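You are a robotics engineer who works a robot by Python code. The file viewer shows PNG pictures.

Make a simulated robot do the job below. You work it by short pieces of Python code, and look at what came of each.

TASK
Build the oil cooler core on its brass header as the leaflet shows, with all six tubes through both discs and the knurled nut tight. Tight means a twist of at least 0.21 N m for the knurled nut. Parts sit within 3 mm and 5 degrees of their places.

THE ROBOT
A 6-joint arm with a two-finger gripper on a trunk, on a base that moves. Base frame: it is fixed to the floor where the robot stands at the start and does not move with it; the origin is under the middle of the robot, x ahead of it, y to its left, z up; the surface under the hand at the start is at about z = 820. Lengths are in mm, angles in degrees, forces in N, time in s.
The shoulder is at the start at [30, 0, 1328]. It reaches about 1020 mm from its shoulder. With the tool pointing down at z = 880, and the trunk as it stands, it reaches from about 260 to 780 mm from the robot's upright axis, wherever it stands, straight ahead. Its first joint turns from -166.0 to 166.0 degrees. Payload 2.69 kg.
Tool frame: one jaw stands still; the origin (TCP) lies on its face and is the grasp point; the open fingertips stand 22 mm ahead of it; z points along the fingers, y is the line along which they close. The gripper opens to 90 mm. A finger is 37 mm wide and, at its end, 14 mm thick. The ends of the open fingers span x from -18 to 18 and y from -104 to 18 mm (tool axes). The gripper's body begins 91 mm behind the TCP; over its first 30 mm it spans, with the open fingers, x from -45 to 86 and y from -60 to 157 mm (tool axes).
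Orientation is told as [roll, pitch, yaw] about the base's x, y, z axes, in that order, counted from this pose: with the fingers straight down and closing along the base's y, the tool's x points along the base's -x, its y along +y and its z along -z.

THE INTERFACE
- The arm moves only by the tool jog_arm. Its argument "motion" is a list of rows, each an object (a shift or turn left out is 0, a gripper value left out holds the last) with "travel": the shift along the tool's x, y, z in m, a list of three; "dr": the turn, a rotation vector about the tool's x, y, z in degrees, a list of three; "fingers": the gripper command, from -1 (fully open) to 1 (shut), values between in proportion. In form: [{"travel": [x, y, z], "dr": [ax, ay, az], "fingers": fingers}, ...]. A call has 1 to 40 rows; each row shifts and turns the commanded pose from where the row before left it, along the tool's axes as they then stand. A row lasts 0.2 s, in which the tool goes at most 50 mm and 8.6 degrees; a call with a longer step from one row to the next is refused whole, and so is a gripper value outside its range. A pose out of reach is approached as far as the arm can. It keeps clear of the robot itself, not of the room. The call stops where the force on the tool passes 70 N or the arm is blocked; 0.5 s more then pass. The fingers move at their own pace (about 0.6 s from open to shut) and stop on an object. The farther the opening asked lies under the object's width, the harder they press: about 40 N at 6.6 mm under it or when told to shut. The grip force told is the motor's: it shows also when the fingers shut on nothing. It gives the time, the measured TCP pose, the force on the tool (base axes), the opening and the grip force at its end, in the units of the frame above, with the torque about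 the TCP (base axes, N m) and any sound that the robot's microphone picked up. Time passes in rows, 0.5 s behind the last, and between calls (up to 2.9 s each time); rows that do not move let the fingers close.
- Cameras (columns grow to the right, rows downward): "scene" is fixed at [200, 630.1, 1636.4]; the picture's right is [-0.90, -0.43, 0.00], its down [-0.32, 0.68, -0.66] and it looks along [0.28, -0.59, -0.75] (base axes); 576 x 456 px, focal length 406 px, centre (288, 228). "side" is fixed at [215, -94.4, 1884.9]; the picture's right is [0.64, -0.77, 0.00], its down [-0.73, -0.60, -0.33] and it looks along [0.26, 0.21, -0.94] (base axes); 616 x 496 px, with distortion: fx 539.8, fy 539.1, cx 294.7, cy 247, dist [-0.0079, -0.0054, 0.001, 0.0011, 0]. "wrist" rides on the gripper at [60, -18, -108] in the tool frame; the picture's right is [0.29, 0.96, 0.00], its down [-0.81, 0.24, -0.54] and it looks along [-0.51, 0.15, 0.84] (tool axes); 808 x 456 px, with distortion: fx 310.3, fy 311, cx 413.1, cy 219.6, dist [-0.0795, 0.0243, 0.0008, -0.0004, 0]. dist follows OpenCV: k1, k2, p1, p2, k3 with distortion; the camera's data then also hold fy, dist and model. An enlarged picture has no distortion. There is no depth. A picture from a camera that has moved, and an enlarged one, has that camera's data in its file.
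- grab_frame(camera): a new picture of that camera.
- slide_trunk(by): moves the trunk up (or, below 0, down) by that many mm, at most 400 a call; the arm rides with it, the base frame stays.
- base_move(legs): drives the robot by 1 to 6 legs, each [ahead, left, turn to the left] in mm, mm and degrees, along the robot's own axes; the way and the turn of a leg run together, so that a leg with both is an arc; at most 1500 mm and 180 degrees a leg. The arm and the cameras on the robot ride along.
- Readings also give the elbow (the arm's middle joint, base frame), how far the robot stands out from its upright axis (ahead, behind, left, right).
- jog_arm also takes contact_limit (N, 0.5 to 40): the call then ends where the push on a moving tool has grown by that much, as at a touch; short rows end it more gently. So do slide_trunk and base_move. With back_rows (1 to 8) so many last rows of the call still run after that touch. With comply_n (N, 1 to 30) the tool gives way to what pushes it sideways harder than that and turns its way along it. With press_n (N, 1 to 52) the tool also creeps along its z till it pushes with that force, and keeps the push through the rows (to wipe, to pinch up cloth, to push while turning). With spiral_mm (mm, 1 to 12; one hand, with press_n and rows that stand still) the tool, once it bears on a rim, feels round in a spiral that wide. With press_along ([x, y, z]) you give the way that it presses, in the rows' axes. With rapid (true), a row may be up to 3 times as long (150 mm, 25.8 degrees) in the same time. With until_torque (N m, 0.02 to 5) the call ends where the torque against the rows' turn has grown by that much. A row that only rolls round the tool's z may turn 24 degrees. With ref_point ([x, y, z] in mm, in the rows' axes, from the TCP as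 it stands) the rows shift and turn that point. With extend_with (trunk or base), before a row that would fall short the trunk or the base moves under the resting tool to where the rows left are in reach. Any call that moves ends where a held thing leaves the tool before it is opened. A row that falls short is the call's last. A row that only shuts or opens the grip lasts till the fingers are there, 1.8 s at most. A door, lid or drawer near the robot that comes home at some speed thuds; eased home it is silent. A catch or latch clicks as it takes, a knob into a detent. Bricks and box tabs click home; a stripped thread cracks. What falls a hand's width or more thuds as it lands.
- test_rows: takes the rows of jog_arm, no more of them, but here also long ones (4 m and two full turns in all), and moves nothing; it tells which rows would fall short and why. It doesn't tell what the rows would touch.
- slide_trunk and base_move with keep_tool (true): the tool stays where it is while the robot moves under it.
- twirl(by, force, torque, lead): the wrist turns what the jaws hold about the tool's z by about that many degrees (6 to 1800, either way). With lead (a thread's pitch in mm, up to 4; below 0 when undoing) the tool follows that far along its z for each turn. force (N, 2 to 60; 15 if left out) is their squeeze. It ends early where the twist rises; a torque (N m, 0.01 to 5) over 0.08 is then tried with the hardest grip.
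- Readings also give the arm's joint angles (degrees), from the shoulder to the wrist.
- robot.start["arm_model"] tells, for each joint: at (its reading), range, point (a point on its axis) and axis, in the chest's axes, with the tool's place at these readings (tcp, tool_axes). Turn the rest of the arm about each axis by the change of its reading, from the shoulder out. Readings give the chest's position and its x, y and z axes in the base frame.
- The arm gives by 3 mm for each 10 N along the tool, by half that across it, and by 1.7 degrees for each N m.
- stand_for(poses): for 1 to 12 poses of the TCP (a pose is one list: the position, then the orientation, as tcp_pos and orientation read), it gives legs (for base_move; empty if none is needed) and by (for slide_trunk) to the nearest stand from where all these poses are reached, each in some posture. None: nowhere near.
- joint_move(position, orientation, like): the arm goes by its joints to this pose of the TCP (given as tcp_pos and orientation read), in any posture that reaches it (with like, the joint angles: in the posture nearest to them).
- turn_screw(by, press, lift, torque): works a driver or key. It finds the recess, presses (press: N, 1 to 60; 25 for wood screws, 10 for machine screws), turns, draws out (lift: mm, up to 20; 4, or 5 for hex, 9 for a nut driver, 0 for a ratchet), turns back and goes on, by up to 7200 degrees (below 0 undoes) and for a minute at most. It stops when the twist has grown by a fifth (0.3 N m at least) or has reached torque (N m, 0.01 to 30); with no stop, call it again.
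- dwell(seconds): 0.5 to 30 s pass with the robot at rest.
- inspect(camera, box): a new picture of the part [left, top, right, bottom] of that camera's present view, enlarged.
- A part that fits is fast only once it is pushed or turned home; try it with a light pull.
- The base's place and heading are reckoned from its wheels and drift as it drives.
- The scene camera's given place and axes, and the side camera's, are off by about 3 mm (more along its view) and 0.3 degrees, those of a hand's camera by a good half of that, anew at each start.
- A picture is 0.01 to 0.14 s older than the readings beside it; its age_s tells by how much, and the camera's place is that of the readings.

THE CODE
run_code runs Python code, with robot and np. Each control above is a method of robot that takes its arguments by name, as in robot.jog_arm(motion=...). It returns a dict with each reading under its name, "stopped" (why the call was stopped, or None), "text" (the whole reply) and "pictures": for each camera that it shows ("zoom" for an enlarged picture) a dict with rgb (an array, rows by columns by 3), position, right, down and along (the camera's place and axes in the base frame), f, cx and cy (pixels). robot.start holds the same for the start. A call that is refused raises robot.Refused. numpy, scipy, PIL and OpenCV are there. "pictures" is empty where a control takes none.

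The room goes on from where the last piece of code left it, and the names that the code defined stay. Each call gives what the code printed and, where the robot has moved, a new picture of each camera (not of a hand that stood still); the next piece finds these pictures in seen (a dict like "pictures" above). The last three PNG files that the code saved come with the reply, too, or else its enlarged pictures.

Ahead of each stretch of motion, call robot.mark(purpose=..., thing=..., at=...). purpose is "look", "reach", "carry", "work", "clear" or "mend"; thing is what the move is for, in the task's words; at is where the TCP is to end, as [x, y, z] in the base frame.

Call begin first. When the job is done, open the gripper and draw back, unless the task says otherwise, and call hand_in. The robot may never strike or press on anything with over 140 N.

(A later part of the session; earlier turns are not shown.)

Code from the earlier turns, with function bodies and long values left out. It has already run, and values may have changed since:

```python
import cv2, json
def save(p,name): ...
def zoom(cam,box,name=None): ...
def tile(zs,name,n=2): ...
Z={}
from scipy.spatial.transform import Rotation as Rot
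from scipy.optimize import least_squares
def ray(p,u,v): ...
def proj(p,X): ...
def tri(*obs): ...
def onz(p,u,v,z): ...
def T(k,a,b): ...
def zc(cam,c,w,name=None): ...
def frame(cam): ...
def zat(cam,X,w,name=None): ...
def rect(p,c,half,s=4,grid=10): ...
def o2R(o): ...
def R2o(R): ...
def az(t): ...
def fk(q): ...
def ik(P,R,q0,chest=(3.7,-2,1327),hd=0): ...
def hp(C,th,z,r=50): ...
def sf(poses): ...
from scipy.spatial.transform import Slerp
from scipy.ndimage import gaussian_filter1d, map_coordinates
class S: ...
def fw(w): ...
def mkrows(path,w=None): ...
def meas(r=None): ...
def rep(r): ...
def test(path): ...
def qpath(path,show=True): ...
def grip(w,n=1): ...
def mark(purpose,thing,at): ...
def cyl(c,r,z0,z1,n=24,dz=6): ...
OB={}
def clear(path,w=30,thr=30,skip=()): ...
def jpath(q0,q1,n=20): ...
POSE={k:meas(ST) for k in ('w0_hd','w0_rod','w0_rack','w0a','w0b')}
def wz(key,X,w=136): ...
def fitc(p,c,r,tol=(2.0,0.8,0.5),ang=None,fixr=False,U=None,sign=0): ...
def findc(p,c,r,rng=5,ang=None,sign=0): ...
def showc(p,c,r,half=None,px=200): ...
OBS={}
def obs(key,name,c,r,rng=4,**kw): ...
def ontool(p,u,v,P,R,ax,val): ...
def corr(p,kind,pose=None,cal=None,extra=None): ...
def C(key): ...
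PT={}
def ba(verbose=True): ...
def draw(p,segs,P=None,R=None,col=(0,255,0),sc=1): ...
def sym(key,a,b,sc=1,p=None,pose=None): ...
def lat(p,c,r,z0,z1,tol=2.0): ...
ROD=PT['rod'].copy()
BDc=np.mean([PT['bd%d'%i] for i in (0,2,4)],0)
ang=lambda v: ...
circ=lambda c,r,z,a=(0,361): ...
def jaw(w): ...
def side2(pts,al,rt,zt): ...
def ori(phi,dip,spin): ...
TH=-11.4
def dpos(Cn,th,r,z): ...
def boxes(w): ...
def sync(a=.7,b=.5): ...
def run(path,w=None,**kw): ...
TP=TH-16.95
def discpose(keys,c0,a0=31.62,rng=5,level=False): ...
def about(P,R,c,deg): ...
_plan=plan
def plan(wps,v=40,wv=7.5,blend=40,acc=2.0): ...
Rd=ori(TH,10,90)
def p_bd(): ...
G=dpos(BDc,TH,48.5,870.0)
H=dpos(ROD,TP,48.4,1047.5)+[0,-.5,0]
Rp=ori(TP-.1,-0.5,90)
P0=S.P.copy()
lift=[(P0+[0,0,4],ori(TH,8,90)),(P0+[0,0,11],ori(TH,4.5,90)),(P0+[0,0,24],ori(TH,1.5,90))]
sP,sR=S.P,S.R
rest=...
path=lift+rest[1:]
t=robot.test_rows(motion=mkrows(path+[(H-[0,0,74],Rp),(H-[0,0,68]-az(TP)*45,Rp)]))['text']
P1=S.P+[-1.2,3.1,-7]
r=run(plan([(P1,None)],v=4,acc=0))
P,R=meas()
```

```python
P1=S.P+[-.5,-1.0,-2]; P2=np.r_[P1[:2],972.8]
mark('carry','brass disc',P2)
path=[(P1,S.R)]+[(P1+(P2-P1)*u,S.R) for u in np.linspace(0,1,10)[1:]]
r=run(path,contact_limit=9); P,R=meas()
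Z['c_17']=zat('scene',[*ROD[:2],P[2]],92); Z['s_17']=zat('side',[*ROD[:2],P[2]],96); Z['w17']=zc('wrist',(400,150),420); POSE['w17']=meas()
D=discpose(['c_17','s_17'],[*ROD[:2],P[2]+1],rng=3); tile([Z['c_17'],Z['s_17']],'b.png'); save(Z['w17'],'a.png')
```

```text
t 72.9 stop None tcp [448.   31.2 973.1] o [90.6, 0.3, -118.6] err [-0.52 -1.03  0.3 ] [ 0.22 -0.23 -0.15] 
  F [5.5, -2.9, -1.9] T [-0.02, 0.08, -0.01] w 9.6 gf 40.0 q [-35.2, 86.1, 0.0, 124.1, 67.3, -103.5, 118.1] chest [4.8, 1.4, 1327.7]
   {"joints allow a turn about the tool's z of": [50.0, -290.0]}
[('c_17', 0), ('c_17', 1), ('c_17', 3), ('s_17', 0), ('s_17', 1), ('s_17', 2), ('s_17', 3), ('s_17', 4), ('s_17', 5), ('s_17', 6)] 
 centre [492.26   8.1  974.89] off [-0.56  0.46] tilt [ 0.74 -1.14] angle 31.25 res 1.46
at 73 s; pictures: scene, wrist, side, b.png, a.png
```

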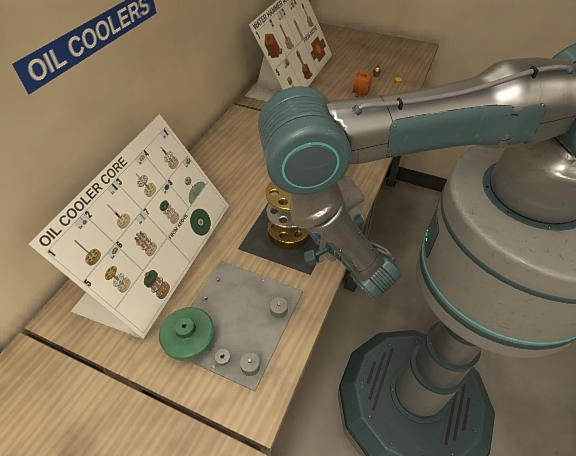

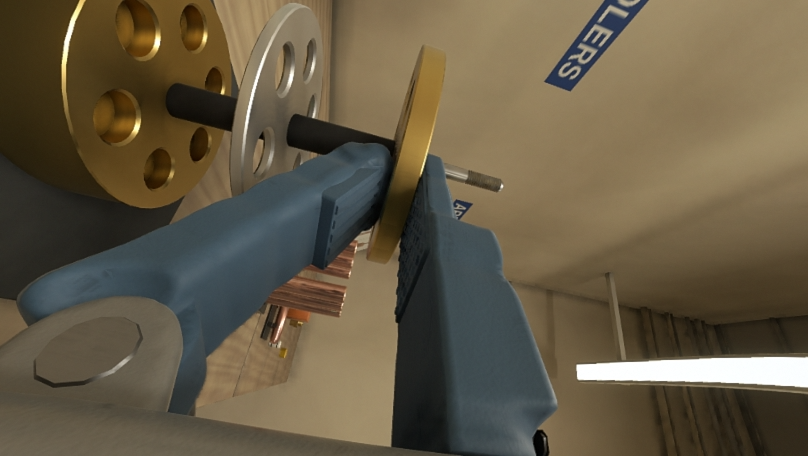

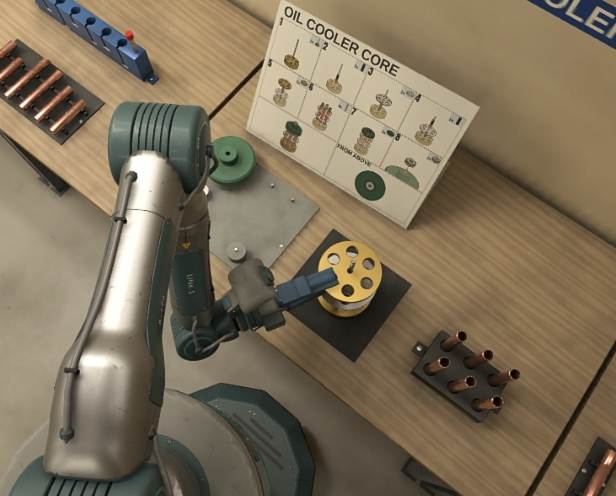

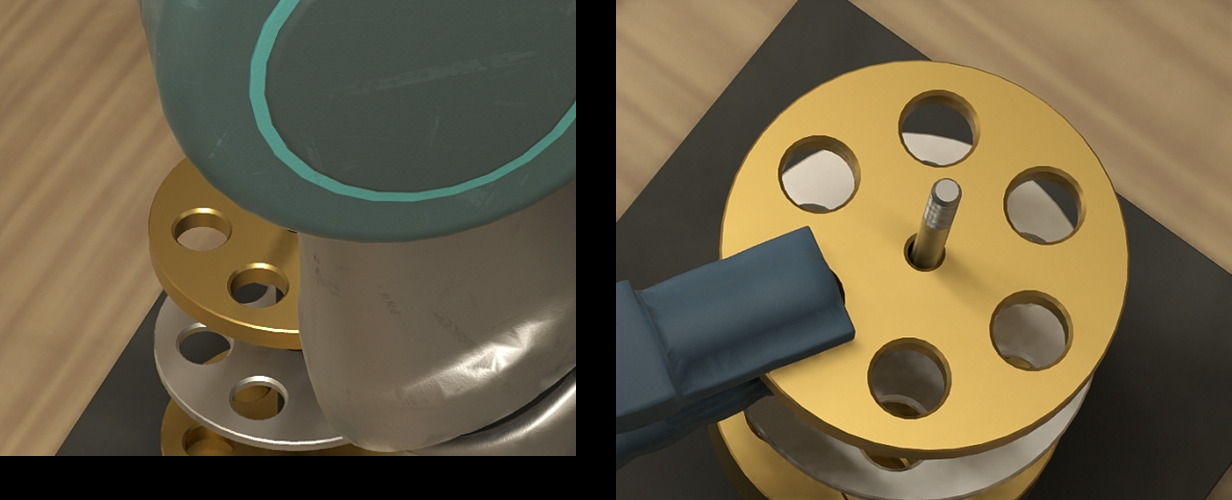

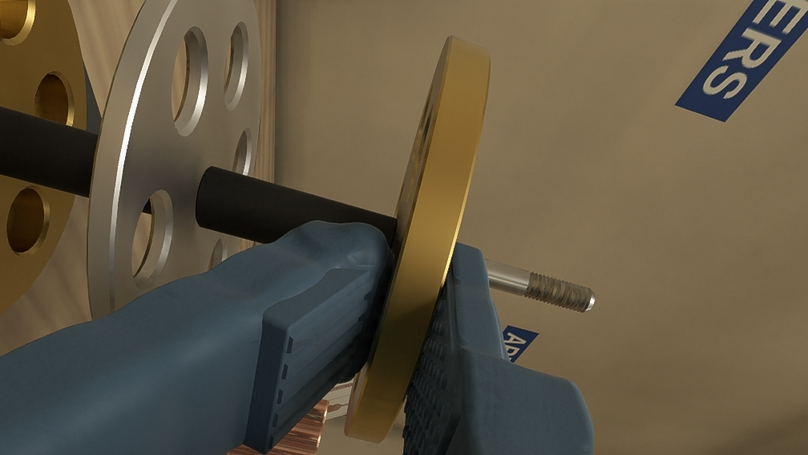

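```python
print('tube outer',[lat(C('c_rack'),PT[t],9.1,900,945,1)[1:] for t in ('t0','t3')],[lat(C('w0b'),PT[t],9.1,900,945,1)[1:] for t in ('t0','t1','t2','t3')])
print('bore',[fitc(C('s_bd'),PT['bd%d'%i]-[0,0,10],9.8,(1,.5),ang=(-40,110))[:2] for i in (0,2)], fitc(C('w5_h2'),PT['h2']-[0,0,1.6],9.8,(.8,.4),ang=(-20,190)))
print('rack top',tri((C('s_rack'),174,45),(C('c_rack'),758-616,335)))
OB['bdA']=cyl(ROD,56,964,975,60); OB['tubes']=np.vstack([cyl(PT['t%d'%i],9,860,959,8) for i in range(6)])
def ik3(P,qw,q0):
    ch=np.array(S.last['chest position'])
    f=lambda x:fk(np.r_[x[0],x[1],0,x[2],qw])[0]+ch-P
    x=least_squares(f,np.array(q0)[[0,1,3]]).x; return np.r_[x[0],x[1],0,x[2],qw]
def resample(d,v=40,wv=8,acc=3):
    Pa=np.array([p for p,_ in d]); Rs=Rot.from_matrix(np.array([r for _,r in d]))
    c=np.maximum(np.linalg.norm(np.diff(Pa,axis=0),axis=1)/v,np.degrees((Rs[:-1].inv()*Rs[1:]).magnitude())/wv)+1e-9
    s=np.r_[0,np.cumsum(c)]; sl=Slerp(s,Rs); n=1
    while True:
        k=np.arange(n)+.5; sp=np.minimum(1,np.minimum(k,n-k)/acc)
        if sp.sum()>=s[-1]: break
        n+=1
    ts=np.minimum(np.cumsum(sp)/sp.sum()*s[-1],s[-1])
    return [(np.array([np.interp(t,s,Pa[:,k]) for k in range(3)]),sl(t).as_matrix()) for t in ts]
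Rt=o2R([0,0,-118.5])
PRE=np.r_[PT['t0'][:2],1000]+Rt[:,1]*14
def p_t0():
    P0=S.P.copy(); B=P0+[0,0,5]-az(TP)*44
    d=_plan([(P0+[0,0,5]-az(TP)*2,None),(B,None),(B-az(TP)*8+[0,-8,65],None),([465,-90,1075],None),(PRE+[0,0,30],None),(PRE,None)],3,7,[2,8,35,60,25,0],0)
    Ps=np.array([p for p,_ in d]); i0=np.argmax(Ps[:,2]>P0[2]+14); i1=len(Ps)-8
    qa,_=ik(Ps[i0],S.R,S.last['joint angles'],S.last['chest position']); qb,_=ik(Ps[i1],Rt,[20,40,0,110,0,30,97],S.last['chest position'])
    out=[(S.P,S.R)]; q=qa
    for i,p in enumerate(Ps):
        if i<=i0: out.append((p,S.R))
        elif i>=i1: out.append((p,Rt))
        else:
            u=(i-i0)/(i1-i0); u6=1-(1-u)**2.2; u5=1-(1-u)**1.2
            q=ik3(p,qa[4:]+(qb[4:]-qa[4:])*[u5,u6,u],q); out.append((p,Rot.from_matrix(fk(q)[1]).as_matrix()))
    return resample(out)
path=p_t0(); clear(path,25,40); test(path); qpath(path)
```

```text
tube outer [(0.530000000000002, 8.995, 0.8021409131831513), (0.005000000000000782, 9.34, 1.2441369265697892)] [(-0.14499999999999957, 9.445, 0.0743839944555797), (-0.11499999999999932, 9.355, 0.0743839944555804), (0.005000000000000782, 9.46, -9.04691109394067e-16), (-0.1299999999999999, 9.43, 0.22918311805232985)]
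bore [(array([440.78, 253.1 , 851.24]), np.float64(10.471835993406996)), (array([381.6 , 233.29, 851.23]), np.float64(10.404690705413898))] (array([461.03,  25.06, 852.52]), np.float64(10.246651275371406), 1.0)
rack top (array([ 547.64, -187.09,  855.02]), [0.13, 0.13])
clearance {('rod', 'ff'): (28.9, 0), ('rod', 'mf'): (27.5, 0), ('spA', 'mf'): (32.1, 0), ('sdA', 'mf'): (17.7, 0), ('sdA', 'mf1'): (10.6, 0), ('sdA', 'mf2'): (27.8, 0), ('spB', 'ff'): (27.7, 0), ('spB', 'mf'): (22.5, 0), ('bdA', 'ff'): (2.6, 0), ('bdA', 'mf'): (11.0, 1), ('bdA', 'mf1'): (11.4, 0), ('bdA', 'ff2'): (23.5, 0), ('bdA', 'mf2'): (30.5, 0), ('tubes', 'ff'): (19.7, 20), ('tubes', 'mf'): (18.2, 20)}
21 rows; max 38.329289885297435 7.842496883098046
every row is in reach
[445.26  33.99 977.65] [ -35.23   86.      0.    124.83   67.14 -103.41  118.2 ] 0.0
[428.01  43.3  977.8 ] [ -39.4    86.5     0.    125.67   71.15 -101.85  120.28] 0.0
[408.63  52.42 988.58] [-44.21  84.91   0.   128.58  75.2  -98.72 122.33] 0.0
[407.51  51.75 998.99] [-44.21  78.41   0.   133.57  72.67 -90.89 121.55] 0.0
[ 406.34   51.05 1009.73] [-43.3   71.56   0.   137.73  70.07 -83.1  120.76] 0.0
[ 405.62   49.64 1019.8 ] [-41.43  64.7    0.   141.    67.42 -75.39 119.94] 0.0
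[ 405.85   46.57 1028.75] [-38.51  58.1    0.   143.42  64.7  -67.75 119.1 ] 0.0
[ 407.18   41.51 1036.62] [-34.59  51.91   0.   145.08  61.86 -60.03 118.21] 0.0
[ 409.88   33.95 1043.3 ] [-29.65  46.26   0.   146.01  58.82 -52.09 117.25] 0.0
[ 414.38   23.06 1048.52] [-23.64  41.38   0.   146.13  55.47 -43.76 116.19] 0.0
[ 420.96    8.29 1052.22] [-16.56  37.44   0.   145.32  51.68 -34.78 114.96] 0.0
[ 429.09   -9.84 1056.42] [ -8.6   34.23   0.   143.57  47.1  -24.67 113.47] 0.0
[ 439.55  -33.21 1061.84] [  0.22  32.06   0.   140.38  41.31 -13.02 111.55] 0.0
[ 453.54  -63.44 1066.96] [  9.03  31.76   0.   134.92  34.09  -0.07 108.9 ] 0.0
[ 470.22  -96.62 1066.93] [ 15.54  33.95   0.   127.55  26.    11.49 106.22] 0.0
[ 487.5  -128.2  1060.99] [ 19.27  37.5    0.   119.93  18.61  19.88 103.47] 0.0
[ 505.2  -158.56 1050.59] [ 21.32  41.49   0.   112.75  11.82  25.47 100.77] 0.0
[ 523.73 -190.17 1039.33] [ 22.68  45.28   0.   106.27   5.41  28.73  97.95] 0.0
[ 537.56 -213.76 1024.67] [ 23.46  48.67   0.   101.66   0.9   29.69  95.56] 0.0
[ 539.09 -216.37 1006.54] [ 23.47  51.01   0.   100.51   0.12  28.68  94.92] 0.0
[ 539.09 -216.37 1000.  ] [ 23.47  51.76   0.   100.29   0.12  28.14  94.91] 0.0
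at 73 s; pictures: scene, wrist, side
```

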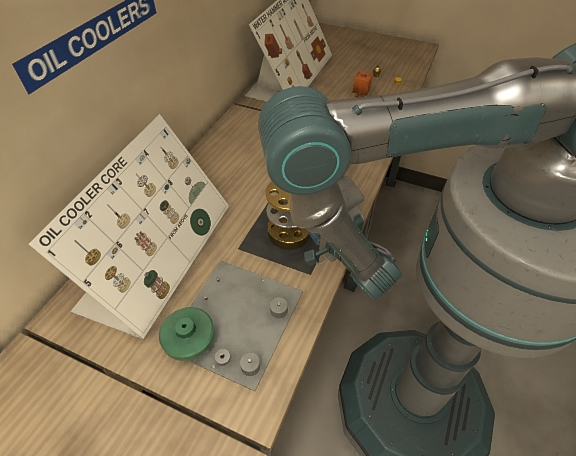

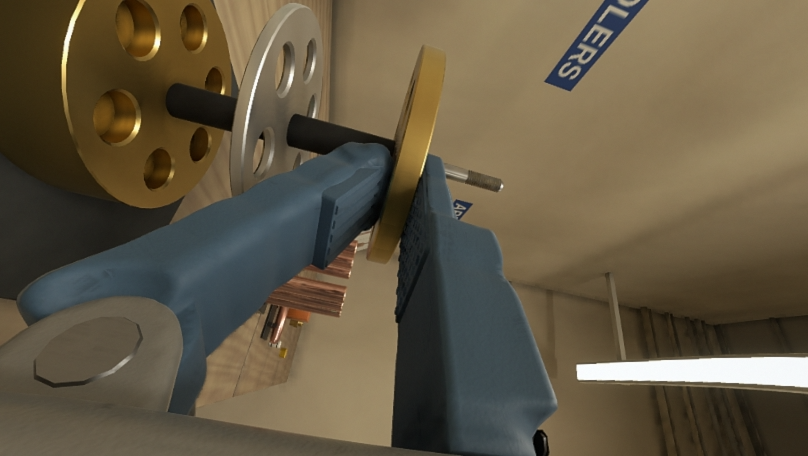

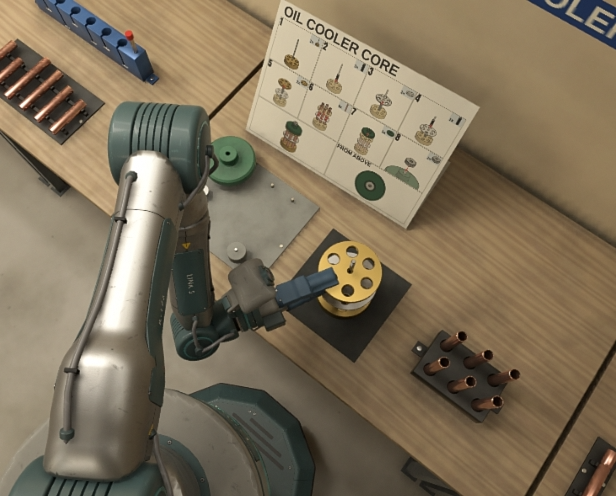

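```python
PRE=np.r_[PT['t0'][:2],995]+Rt[:,1]*14
def p_t0():
    P0=S.P.copy(); B=P0+[0,0,6]-az(TP)*45
    d=_plan([(P0+[0,0,6]-az(TP)*2,None),(B,None),(B-az(TP)*6+[0,-10,50],None),([466,-85,1048],None),(PRE+[0,0,25],None),(PRE,None)],3,7,[2,6,30,60,22,0],0)
    Ps=np.array([p for p,_ in d]); i0=np.argmax(Ps[:,2]>P0[2]+14); i1=len(Ps)-8
    qa,_=ik(Ps[i0],S.R,S.last['joint angles'],S.last['chest position']); qb,_=ik(Ps[i1],Rt,[20,40,0,110,0,30,97],S.last['chest position'])
    out=[(S.P,S.R)]; q=qa
    for i,p in enumerate(Ps):
        if i<=i0: out.append((p,S.R))
        elif i>=i1: out.append((p,Rt))
        else:
            u=(i-i0)/(i1-i0); u6=1-(1-u)**2.2; u5=1-(1-u)**1.2
            q=ik3(p,qa[4:]+(qb[4:]-qa[4:])*[u5,u6,u],q); out.append((p,Rot.from_matrix(fk(q)[1]).as_matrix()))
    return resample(out,acc=3.5)
path=p_t0(); clear(path[:3],21,30); clear(path[3:9],21,30); clear(path[9:],32,30)
t=robot.test_rows(motion=mkrows(path))['text']; print(t); assert t.startswith('every')
mark('clear','brass disc',S.P-az(TP)*45+[0,0,6])
grip(21)
mark('reach','first tube',PRE)
r=run(path,lambda i,n:21 if i<12 else 32)
wz('w18',PT['t0'],200); wz('w18b',PT['t3'],200); Z['c_18']=zat('scene',[*ROD[:2],940],100); Z['s_18']=zat('side',[*ROD[:2],975],96)
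tile([Z['w18'],Z['c_18']],'a.png')
D=discpose(['c_18','s_18'],[*ROD[:2],975.1],rng=3)
```

```text
clearance {('rod', 'ff'): (27.2, 0), ('rod', 'mf'): (25.8, 0), ('sdA', 'mf'): (21.9, 0), ('sdA', 'mf1'): (14.1, 0), ('sdA', 'mf2'): (26.2, 0), ('spB', 'ff'): (26.3, 0), ('spB', 'mf'): (20.9, 0), ('bdA', 'ff'): (2.9, 0), ('bdA', 'mf'): (6.1, 1), ('bdA', 'mf1'): (7.1, 0), ('bdA', 'ff2'): (21.9, 0), ('bdA', 'mf2'): (28.8, 0)}
clearance {('bdA', 'ff'): (26.6, 0), ('bdA', 'mf'): (19.2, 0)}
clearance {('bdA', 'mf'): (22.7, 2), ('tubes', 'ff'): (15.0, 12), ('tubes', 'mf'): (13.9, 12)}
every row is in reach
t 74.6 stop None tcp [448.1  31.4 973.1] o [90.8, 0.2, -118.7] err [-0.42 -0.83  0.3 ] [ 0.03 -0.36 -0.25] 
  F [0.4, -0.8, 1.9] T [0.02, -0.03, 0.0] w 21.1 gf 0.1 q [-35.1, 86.3, 0.0, 123.9, 67.4, -103.6, 117.9] chest [3.8, 2.5, 1327.7]
   {'mean force': [-0.17, -0.3, -0.32], "joints allow a turn about the tool's z of": [50.0, -290.0]}
t 80.2 stop None tcp [ 537.8 -215.6  994.2] o [-0.3, 0.2, -118.5] err [-1.29  0.77 -0.8 ] [0.32 0.17 0.  ] 
  F [-0.4, -0.1, -0.2] T [-0.02, 0.03, 0.02] w 31.8 gf 0.0 q [23.1, 51.6, 0.0, 101.2, 0.8, 27.1, 94.7] chest [3.8, -3.1, 1327.3]
   {"joints allow a turn about the tool's z of": [70.0, -260.0]}
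[('c_18', 0), ('c_18', 1), ('c_18', 2), ('c_18', 3), ('c_18', 4), ('c_18', 5), ('c_18', 6), ('s_18', 0), ('s_18', 1), ('s_18', 2), ('s_18', 3), ('s_18', 4), ('s_18', 5), ('s_18', 6)] 
 centre [492.38   8.08 975.28] off [-0.44  0.44] tilt [ 0.   -0.05] angle 31.14 res 0.13
at 80 s; pictures: scene, wrist, side, a.png
```

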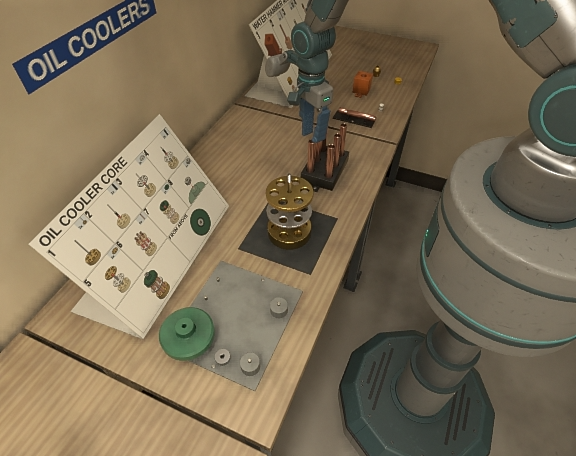

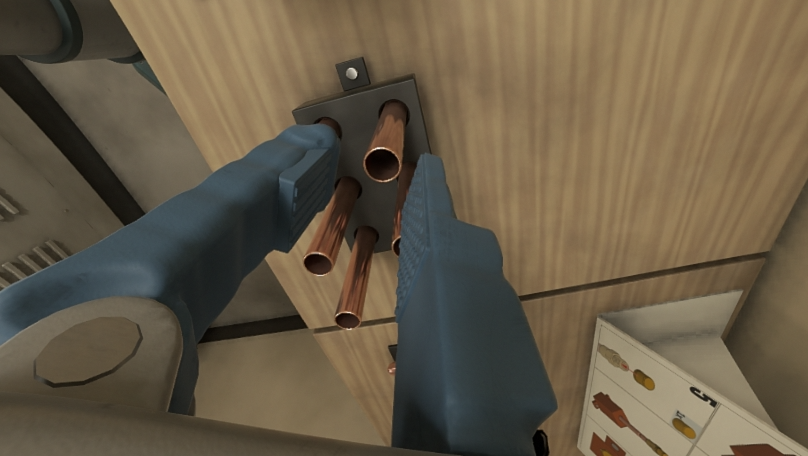

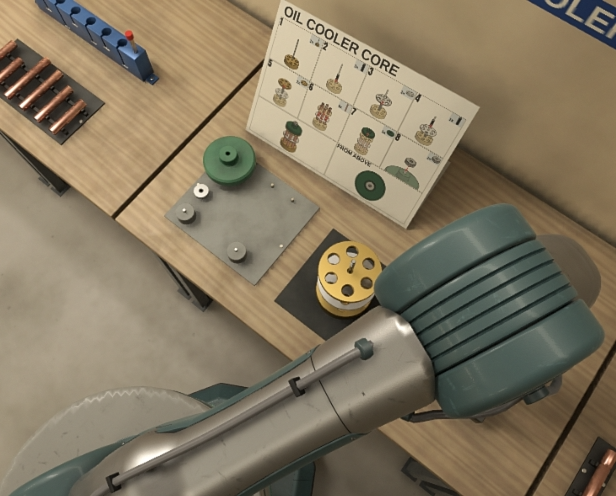

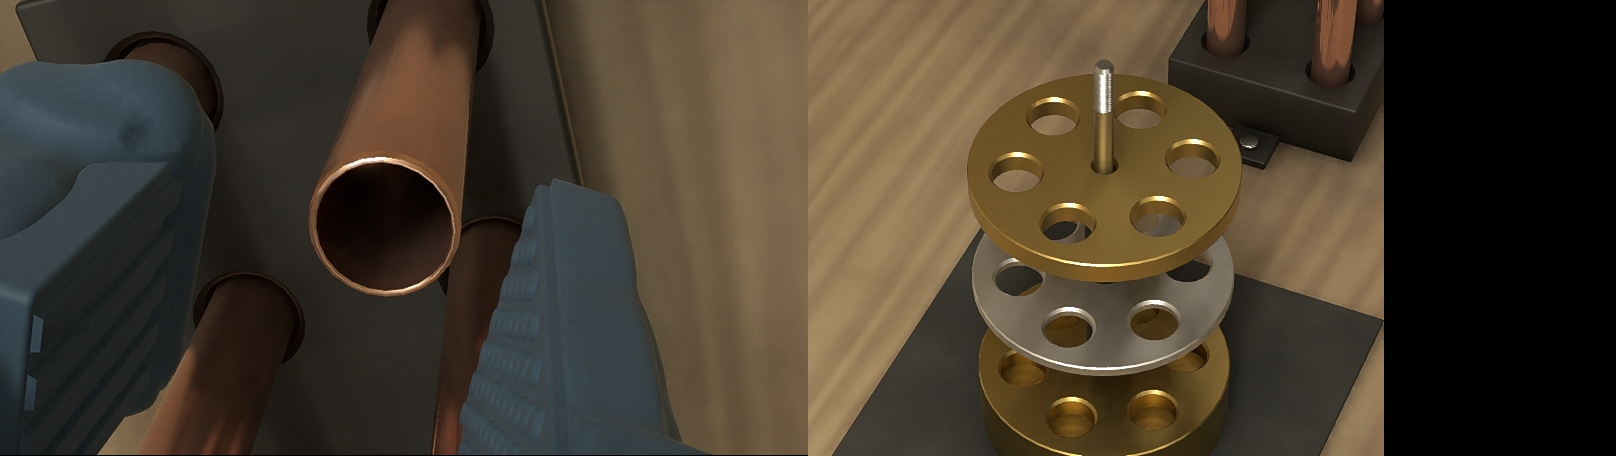

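```python
BR=D.copy()
for z in (912.4,854.1):
    pts=[fitc(C('c_18'),np.r_[ROD[:2],z]+36.06*az(31.5+60*i),11.4,(1.2,.6,.4))[0] for i in (2,3)]; print(z,[p-np.r_[ROD[:2],z]-36.06*az(31.62+60*i) for p,i in zip(pts,(2,3))])
ims=[]; wz('w18c',(PT['t4']+PT['t5'])/2,200)
obs('w18','t0',PT['t0'],8.3,sign=1); obs('w18c','t4',PT['t4'],8.3,sign=1); obs('w18c','t5',PT['t5'],8.3,sign=1)
P,R=meas()
for k,t in (('w18','t0'),('w18c','t4'),('w18c','t5')): print(t,onz(C(k),*OBS[(k,t)],959.1)-PT[t])
X=onz(C('w18'),*OBS[('w18','t0')],959.1); L=(X-P)@R; print('in tool',L)
S.R=Rot.from_rotvec([.22,.12,0],degrees=True).as_matrix()@S.R
G=S.P+Rt@(L-[0,-11.1,4])
S.P=S.P+(np.r_[PT['t0'][:2],963.1]+Rt[:,1]*11.1-G); G=np.r_[PT['t0'][:2],963.1]+Rt[:,1]*11.1
print('now at',S.P,'reading',P)
mark('reach','first tube',G)
r=run(plan([(G+Rt[:,1]*2+[0,0,10],Rt),(G,Rt)],v=20,blend=5))
wz('w19a',PT['t0'],200)
r=grip(11,2)
wz('w19',PT['t0'],200); Z['c_19']=zat('scene',PT['t0']-[0,0,35],90); tile([Z['w19a'],Z['w19'],Z['c_19']],'a.png')
for k in ('w19a','w19'):
    P,R=POSE[k]; c=fitc(C(k),findc(C(k),P+R@[0,-11,4],8.3,3,sign=1),8.3,(.6,.4),sign=1); print(k,(c[0]-P)@R,c[1:],lat(C(k),c[0],9.5,915,950,1.5))
```

```text
912.4 [array([ 0.82, -0.26,  0.  ]), array([0.11, 0.69, 0.  ])]
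854.1 [array([0.25, 0.01, 0.  ]), array([ 0.53, -0.44,  0.  ])]
w18 t0 [ 524.16 -208.61  959.09] 8.46 1.0
w18c t4 [ 469.46 -262.22  959.06] 8.44 1.0
w18c t5 [ 470.81 -314.42  959.09] 8.41 0.99
t0 [-1.86  0.87  0.01]
t4 [-1.76  1.14  0.04]
t5 [-1.85  1.37  0.01]
in tool [ -0.31 -14.36  35.17]
now at [ 539.56 -216.27  994.27] reading [ 537.8 -215.6  994.2]
t 81.4 stop None tcp [ 534.3 -215.7  962.8] o [0.0, 0.1, -118.5] err [-2.24 -0.71 -0.3 ] [ 0.09 -0.05  0.  ] 
  F [0.5, -0.1, 0.7] T [-0.02, 0.02, 0.02] w 31.8 gf 0.0 q [23.2, 55.0, 0.0, 100.9, 0.2, 23.8, 95.2] chest [3.9, -3.2, 1327.3]
   {"joints allow a turn about the tool's z of": [70.0, -270.0]}
t 82.4 stop None tcp [ 534.7 -215.   962.8] o [0.0, 0.1, -118.5] err [-1.84 -0.01 -0.3 ] [ 0.09 -0.05  0.  ] 
  F [0.7, 0.1, 0.2] T [0.01, -0.02, -0.01] w 18.0 gf 29.4 q [23.1, 55.0, 0.0, 100.9, 0.3, 23.8, 95.2] chest [3.9, -3.2, 1327.3]
   {'mean force': [0.6, 0.31, -0.06], "joints allow a turn about the tool's z of": [70.0, -270.0]}
w19a [  1.75 -11.74   4.  ] (np.float64(8.39584469515036), 0.9777777777777777) (array([ 0.92, -0.39]), 0.015000000000001457, 9.455, 0.0)
w19 [-0.55 -9.87  4.  ] (np.float64(8.49870505375246), 1.0) (array([ 0.93, -0.37]), -0.1949999999999985, 9.47, 1.7679840535465345)
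at 82 s; pictures: scene, wrist, side, a.png
```

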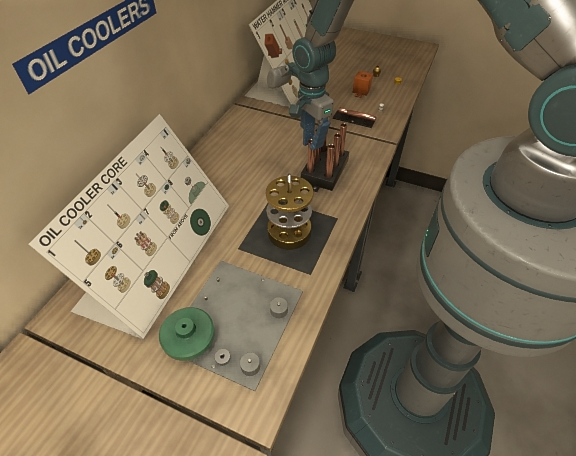

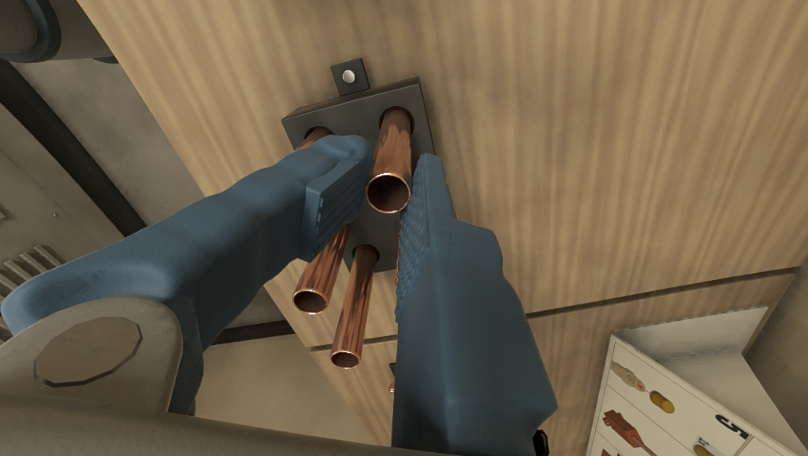

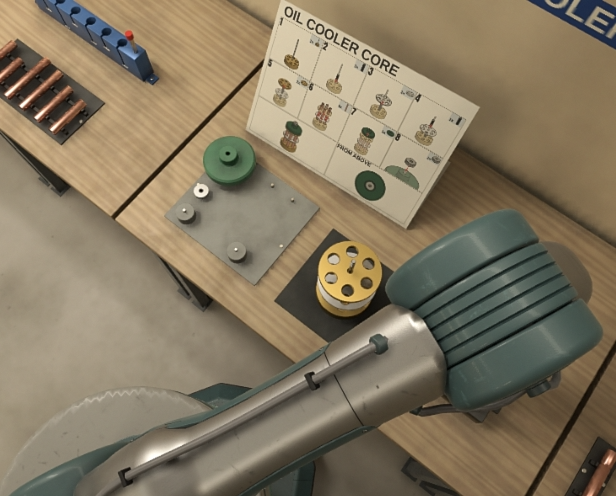

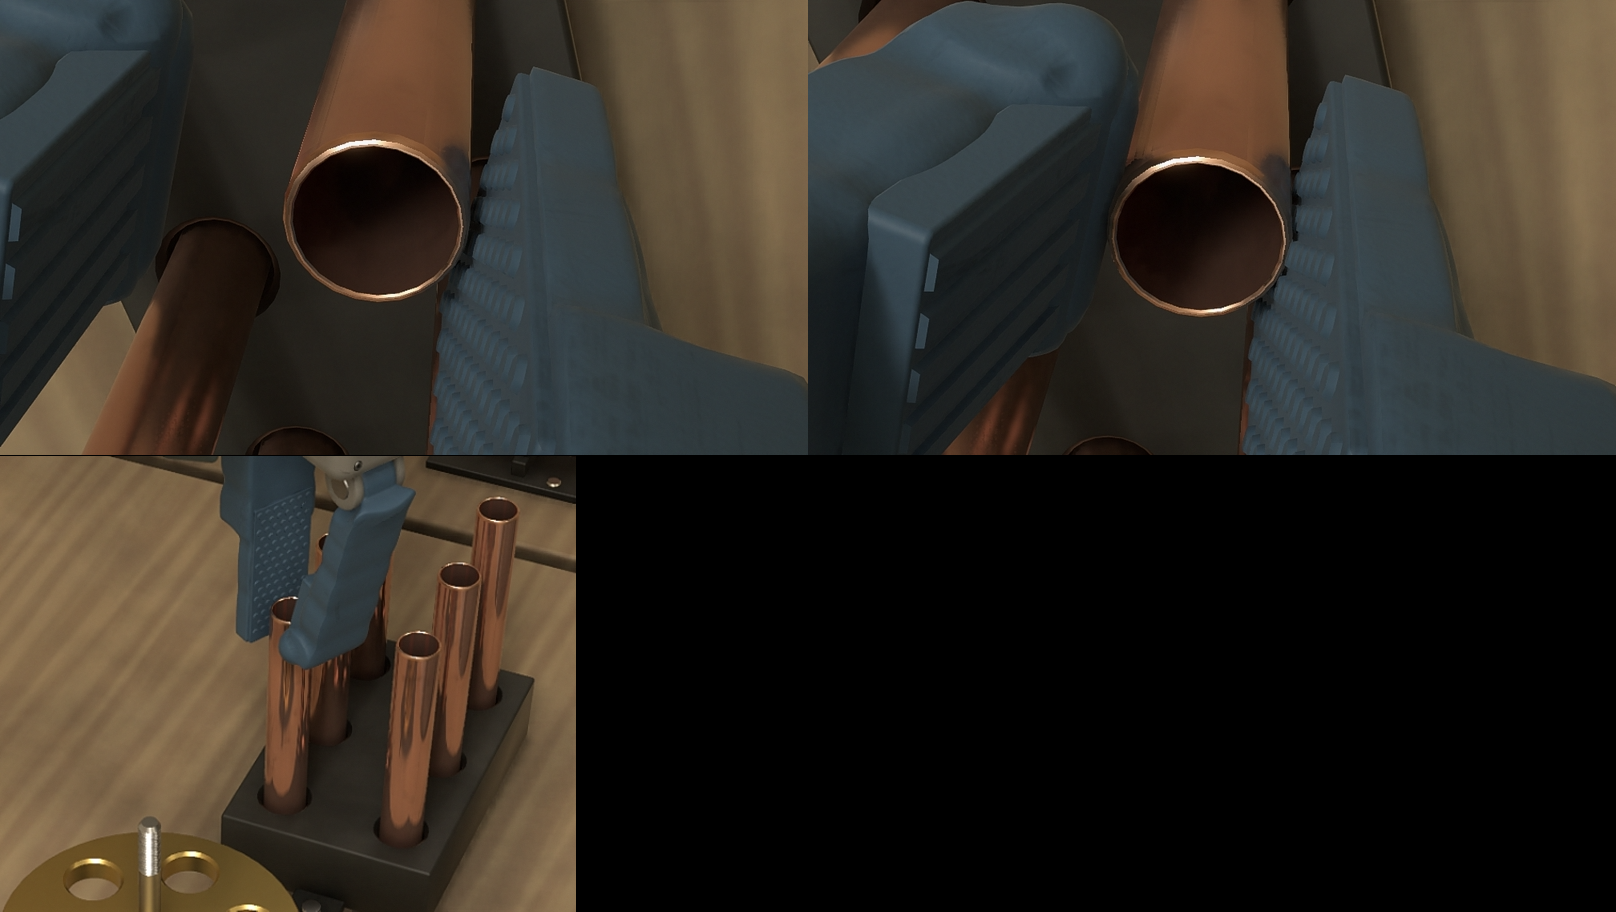

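```python
def hole(i,z=None):
    X=BR[:3]+36.06*az(BR[5]+60*i)
    if z is not None: X[2]=z
    return X
H=hole(0,1121)+Rt[:,1]*11
path=plan([(S.P+[0,0,110],None),([H[0],-90,1130],None),(H+[0,-8,6],None),(H,None)],blend=[55,40,10,0],acc=3)
print([(round(p[1]+5),round(p[2]-140)) for p,_ in path])
mark('carry','first tube',H)
r=run(path)
def tubeviews(tag,X):
    P,R=meas()
    wz('w'+tag,X,136); wz('w'+tag+'t',P+R@[0,-10,35],230); Z['c_'+tag]=zat('scene',X+[0,0,55],110); Z['s_'+tag]=zat('side',X+[0,0,30],96)
    tile([Z['w'+tag],Z['w'+tag+'t'],Z['c_'+tag],Z['s_'+tag]],'a.png')
tubeviews('20',hole(0))
```

```text
[(-210, 830), (-210, 849), (-210, 881), (-201, 918), (-176, 947), (-141, 964), (-106, 980), (-68, 988), (-30, 988), (2, 987), (21, 985), (26, 981)]
t 85.8 stop None tcp [ 532.4   22.9 1120.4] o [0.0, 0.1, -118.5] err [-0.51  1.42 -0.6 ] [ 0.09 -0.05  0.  ] 
  F [-0.5, -0.2, -1.1] T [0.0, -0.02, 0.04] w 18.0 gf 29.7 q [-2.6, 32.9, 0.0, 112.7, 0.0, 34.1, 121.1] chest [4.9, -0.4, 1327.6]
   {"joints allow a turn about the tool's z of": [50.0, -290.0]}
at 86 s; pictures: scene, wrist, side, a.png
```

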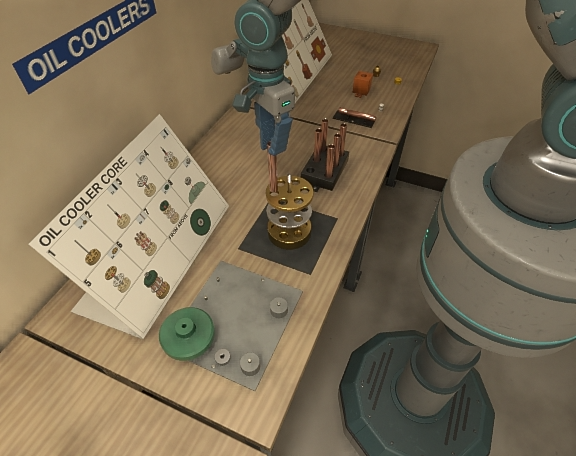

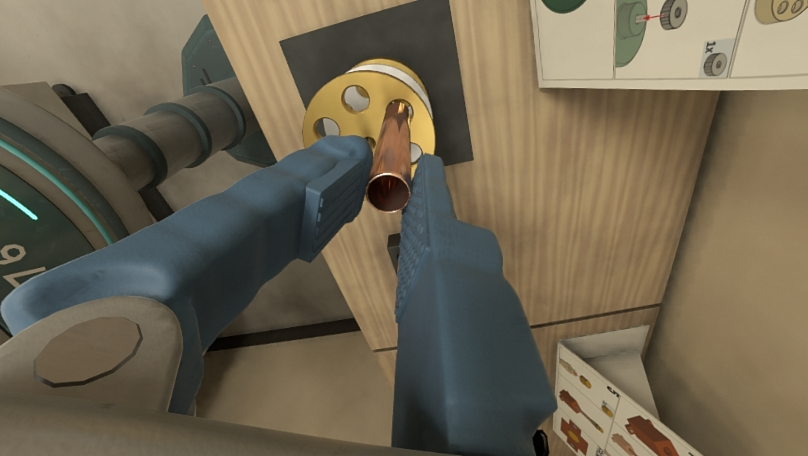

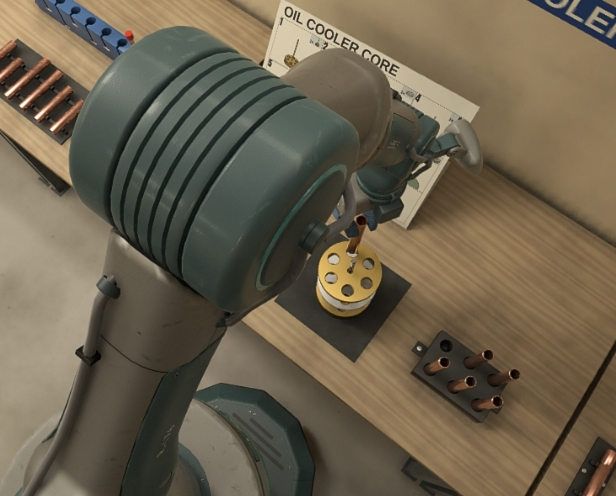

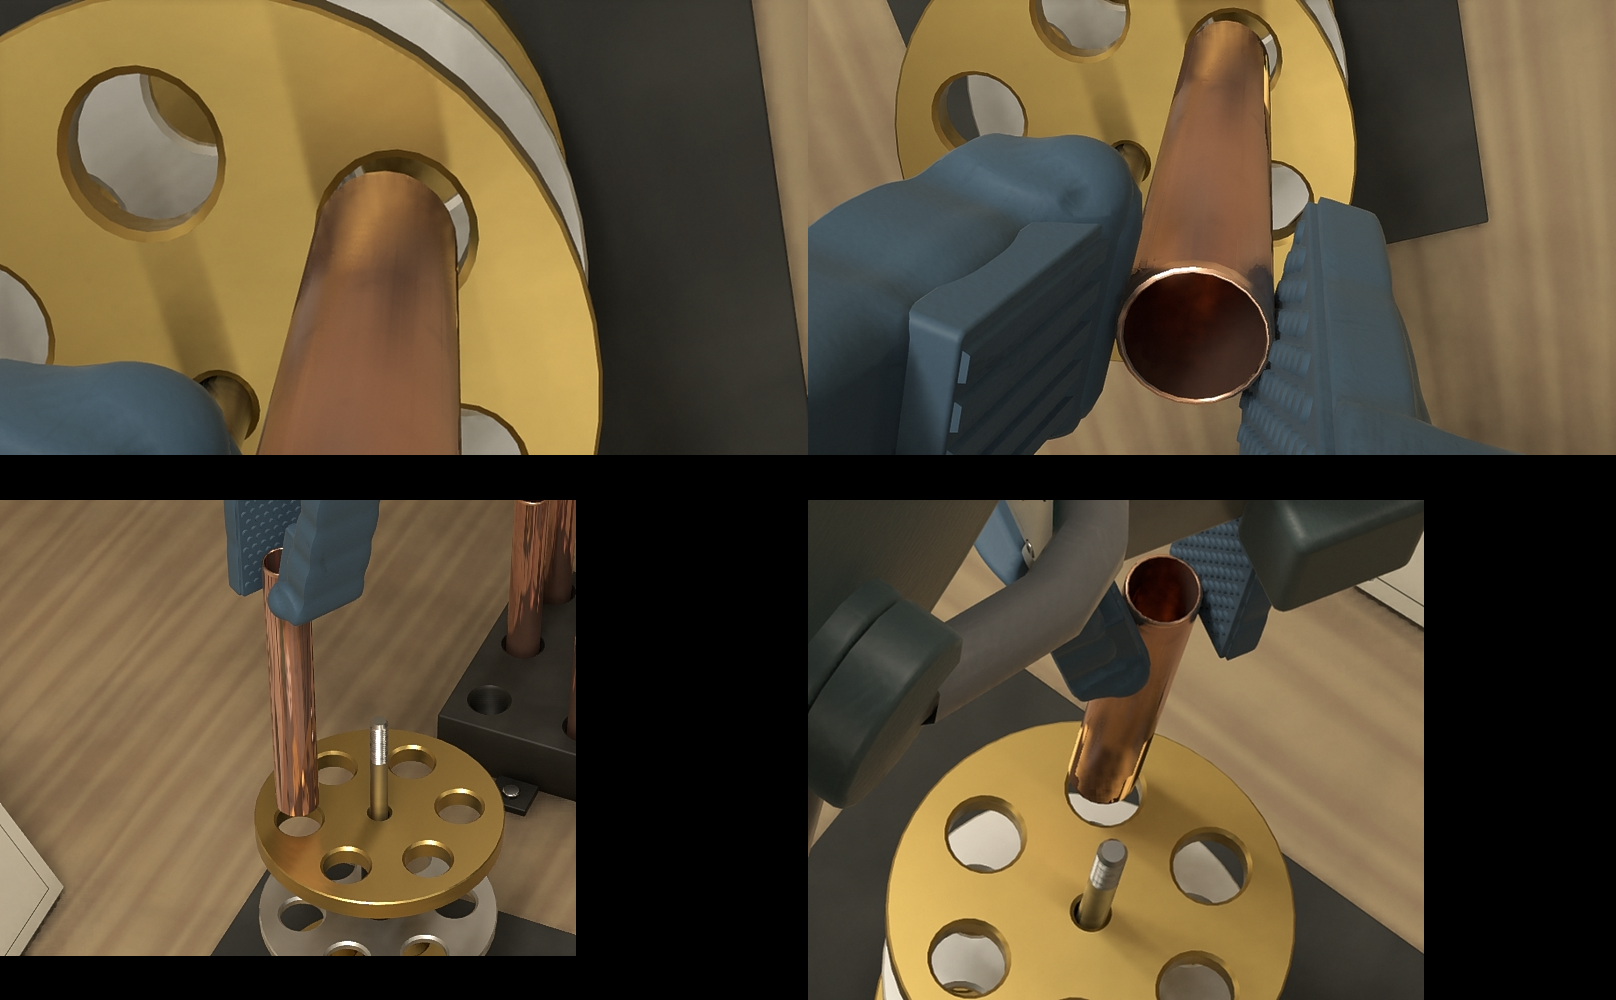

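```python
def wloc(keys):
    """shift of the hand camera's place so that the brass disc's holes fall where the fixed cameras put them"""
    ds=[]
    for k in keys:
        p=C(k)
        for i in range(6):
            try: c=findc(p,hole(i),11.4,4); c,r,q=fitc(p,c,11.4,(.6,.4))
            except Exception: continue
            if q>.6 and abs(r-11.42)<.15: ds.append(hole(i)-c)
    return np.median(ds,0),np.array(ds)
def shifted(k,d):
    p=C(k); p['position']=p['position']+d; return p
def edgefit(cams,model,x0,prior,tols=(2.5,1.5,.9,.6)):
    x=np.array(x0,float); imgs=[cv2.GaussianBlur(c['rgb'].astype(np.float32),(0,0),.8) for c in cams]
    for t in tols:
        data=[]
        for c,im in zip(cams,imgs):
            X,N=model(x,c); uv=proj(c,X); n=proj(c,X+N*.1)-uv; n/=np.linalg.norm(n,axis=1)[:,None]; n=np.stack([-n[:,1],n[:,0]],-1)
            sc=c['f']/((X-c['position'])@c['along']); ss=np.arange(-t,t+1e-6,.04)
            Q=uv[:,None]+n[:,None]*(ss[None]*sc[:,None])[...,None]
            ok=((Q[...,0]>1)&(Q[...,0]<im.shape[1]-2)&(Q[...,1]>1)&(Q[...,1]<im.shape[0]-2)).all(1)
            v=np.stack([map_coordinates(im[...,k],[Q[...,1],Q[...,0]],order=1) for k in range(3)],-1)
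            v=np.concatenate([np.log(v+15),3*np.log((v[...,:1]+15)/(v[...,1:2]+15)),2*np.log((v[...,2:]+15)/(v[...,1:2]+15))],-1)
            g=np.linalg.norm(gaussian_filter1d(v,3,axis=1,order=1,mode='nearest'),axis=2); k=g.argmax(1); ok&=(k>0)&(k<len(ss)-1)&(g.max(1)>.008)
            data.append((Q[np.arange(len(k)),k],n,sc,ok))
        def f(y):
            out=[(y-x0)*prior]
            for c,(q,n,sc,ok) in zip(cams,data): out.append((((proj(c,model(y,c)[0])-q)*n).sum(1)/sc)[ok])
            return np.concatenate(out)
        s=least_squares(f,x,loss='cauchy',f_scale=.15*max(1,t)); x=s.x
    return x,np.mean(np.abs(s.fun)<.2)
def tubemodel(x,c):
    T=x[:3]; B=np.array([x[3],x[4],x[2]-x[5]]); a=(T-B)/np.linalg.norm(T-B)
    d=c['position']-T; d=d-a*(d@a); D=np.linalg.norm(d); d/=D; n=np.cross(a,d); X=[];N=[]
    th=np.arccos(9.47/D)
    for sg in (-1,1):
        for u in np.linspace(.02,.8,25): X.append(B+(T-B)*u+9.47*(np.cos(th)*d+sg*np.sin(th)*n)); N.append(a)
    for t in np.linspace(-1.2,1.2,25): X.append(B+9.3*(np.cos(t)*d+np.sin(t)*n)); N.append(-np.sin(t)*d+np.cos(t)*n)
    if c.get('top',True):
        for t in np.linspace(0,2*np.pi,50,endpoint=False): X.append(T+8.42*(np.cos(t)*d+np.sin(t)*n)); N.append(-np.sin(t)*d+np.cos(t)*n)
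    return np.array(X),np.array(N)
def overlay(cams,model,x,name):
    ims=[]
    for c in cams:
        im=c['rgb'].copy()
        for u in proj(c,model(x,c)[0]):
            if np.abs(u).max()<3000: cv2.circle(im,(int(round(u[0]*16)),int(round(u[1]*16))),16,(0,255,255),-1,cv2.LINE_AA,4)
        ims.append(im)
    tile(ims,name)
d,ds=wloc(['w20','w20t']); print(d,ds)
P,R=meas(); cw=shifted('w20t',d); cb=shifted('w20',d)
tw=fitc(cw,findc(cw,P+d+R@[0,-10,4],8.4,3,sign=1),8.4,(.6,.4),sign=1); ts=fitc(C('s_20'),findc(C('s_20'),tw[0],8.4,3,sign=1),8.4,(.6,.4),sign=1); print(tw,ts)
T,e=tri((cw,*proj(cw,tw[0])[0]),(C('s_20'),*proj(C('s_20'),ts[0])[0])); print('top',T,e,(T-P-d)@R)
cs=C('c_20'); cs['top']=False
cams=[cb,cw,cs,C('s_20')]
B0=onz(cb,386,239,986); print(B0)
x,q=edgefit(cams,tubemodel,[*T,*B0[:2],T[2]-986],np.full(6,.02)); print(x,q,'top off',x[:2]-hole(0)[:2],'foot off',x[3:5]-hole(0)[:2])
overlay(cams,tubemodel,x,'a.png')
```

```text
numpy/_core/fromnumeric.py:3860: RuntimeWarning: Mean of empty slice.
  return _methods._mean(a, axis=axis, dtype=dtype,
numpy/_core/_methods.py:144: RuntimeWarning: invalid value encountered in scalar divide
  ret = ret.dtype.type(ret / rcount)
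[0.86 0.5  0.  ] [[0.8  0.42 0.  ]
 [0.86 0.48 0.  ]
 [0.91 0.58 0.  ]
 [0.93 0.5  0.  ]
 [0.82 0.61 0.  ]]
(array([ 524.23,   27.36, 1116.4 ]), np.float64(8.523581608782592), 0.9888888888888889) (array([ 524.36,   28.02, 1116.4 ]), np.float64(8.397063840602403), 0.9777777777777777)
top [ 524.21   27.83 1117.07] [0.2, 0.2] [ -0.43 -10.06   3.33]
[522.81  28.97 986.  ]
[ 524.34   27.74 1117.11  522.68   28.76  129.74] 0.8051948051948052 top off [1.1  1.02] foot off [-0.57  2.03]
at 86 s; pictures: a.png
```

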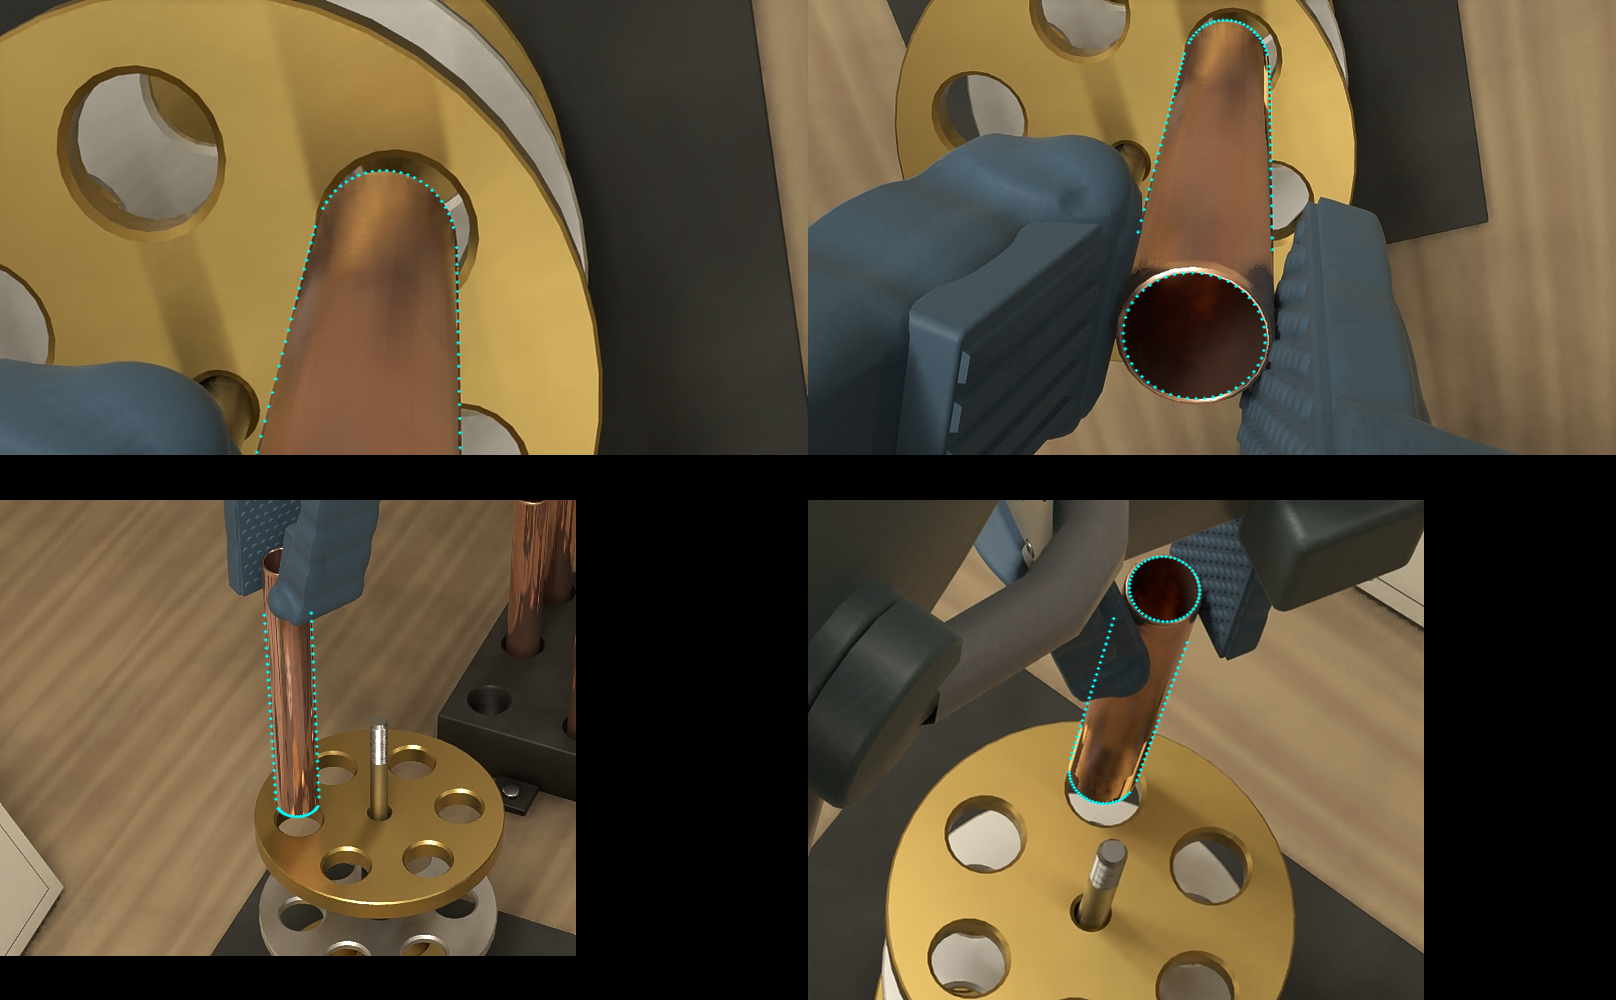

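```python
SV=np.array([493.46,7.34,31.47]); HV=np.array([492.9,7.63,31.62])
def axis(i):
    A=np.array([hole(i)[:2],SV[:2]+36.06*az(SV[2]+60*i)[:2],HV[:2]+36.06*az(HV[2]+60*i)[:2]]); return (A.max(0)+A.min(0))/2
def straighten(x,tgt):
    T=x[:3]; B=np.array([x[3],x[4],x[2]-x[5]]); a=(T-B)/np.linalg.norm(T-B)
    M=Rot.from_rotvec(np.cross(a,[0,0,1])).as_matrix()
    return np.r_[tgt,T[2]]+M@(S.P-T), M@S.R
def feed(x,i,name):
    P1,R1=straighten(x,axis(i)); foot=x[2]-x[5]
    P1=P1-[0,0,foot-979]; P2=P1-[0,0,979+x[5]-996.7]
    mark('carry',name,P2)
    path=[(P1,R1)]+[(P1+(P2-P1)*u,R1) for u in np.linspace(0,1,13)[1:]]
    return run(path,contact_limit=6)
r=feed(x,0,'first tube'); Rt1=S.R.copy()
P,R=meas(); wz('w21',P+R@[0,-10,15],260); Z['c_21']=zat('scene',[*ROD[:2],945],110); tile([Z['w21'],Z['c_21']],'a.png')
```

```text
t 91.0 stop None tcp [530.1  21.1 999. ] o [1.0, 0.0, -118.5] err [-2.15  0.89 -1.75] [-0.03 -0.14  0.  ] 
  F [0.9, 1.0, -0.4] T [0.05, -0.03, -0.01] w 18.0 gf 29.2 q [-2.6, 47.0, 0.0, 112.4, -1.2, 19.5, 122.3] chest [4.6, 1.0, 1327.5]
   {"joints allow a turn about the tool's z of": [50.0, -290.0]}
at 91 s; pictures: scene, wrist, side, a.png
```

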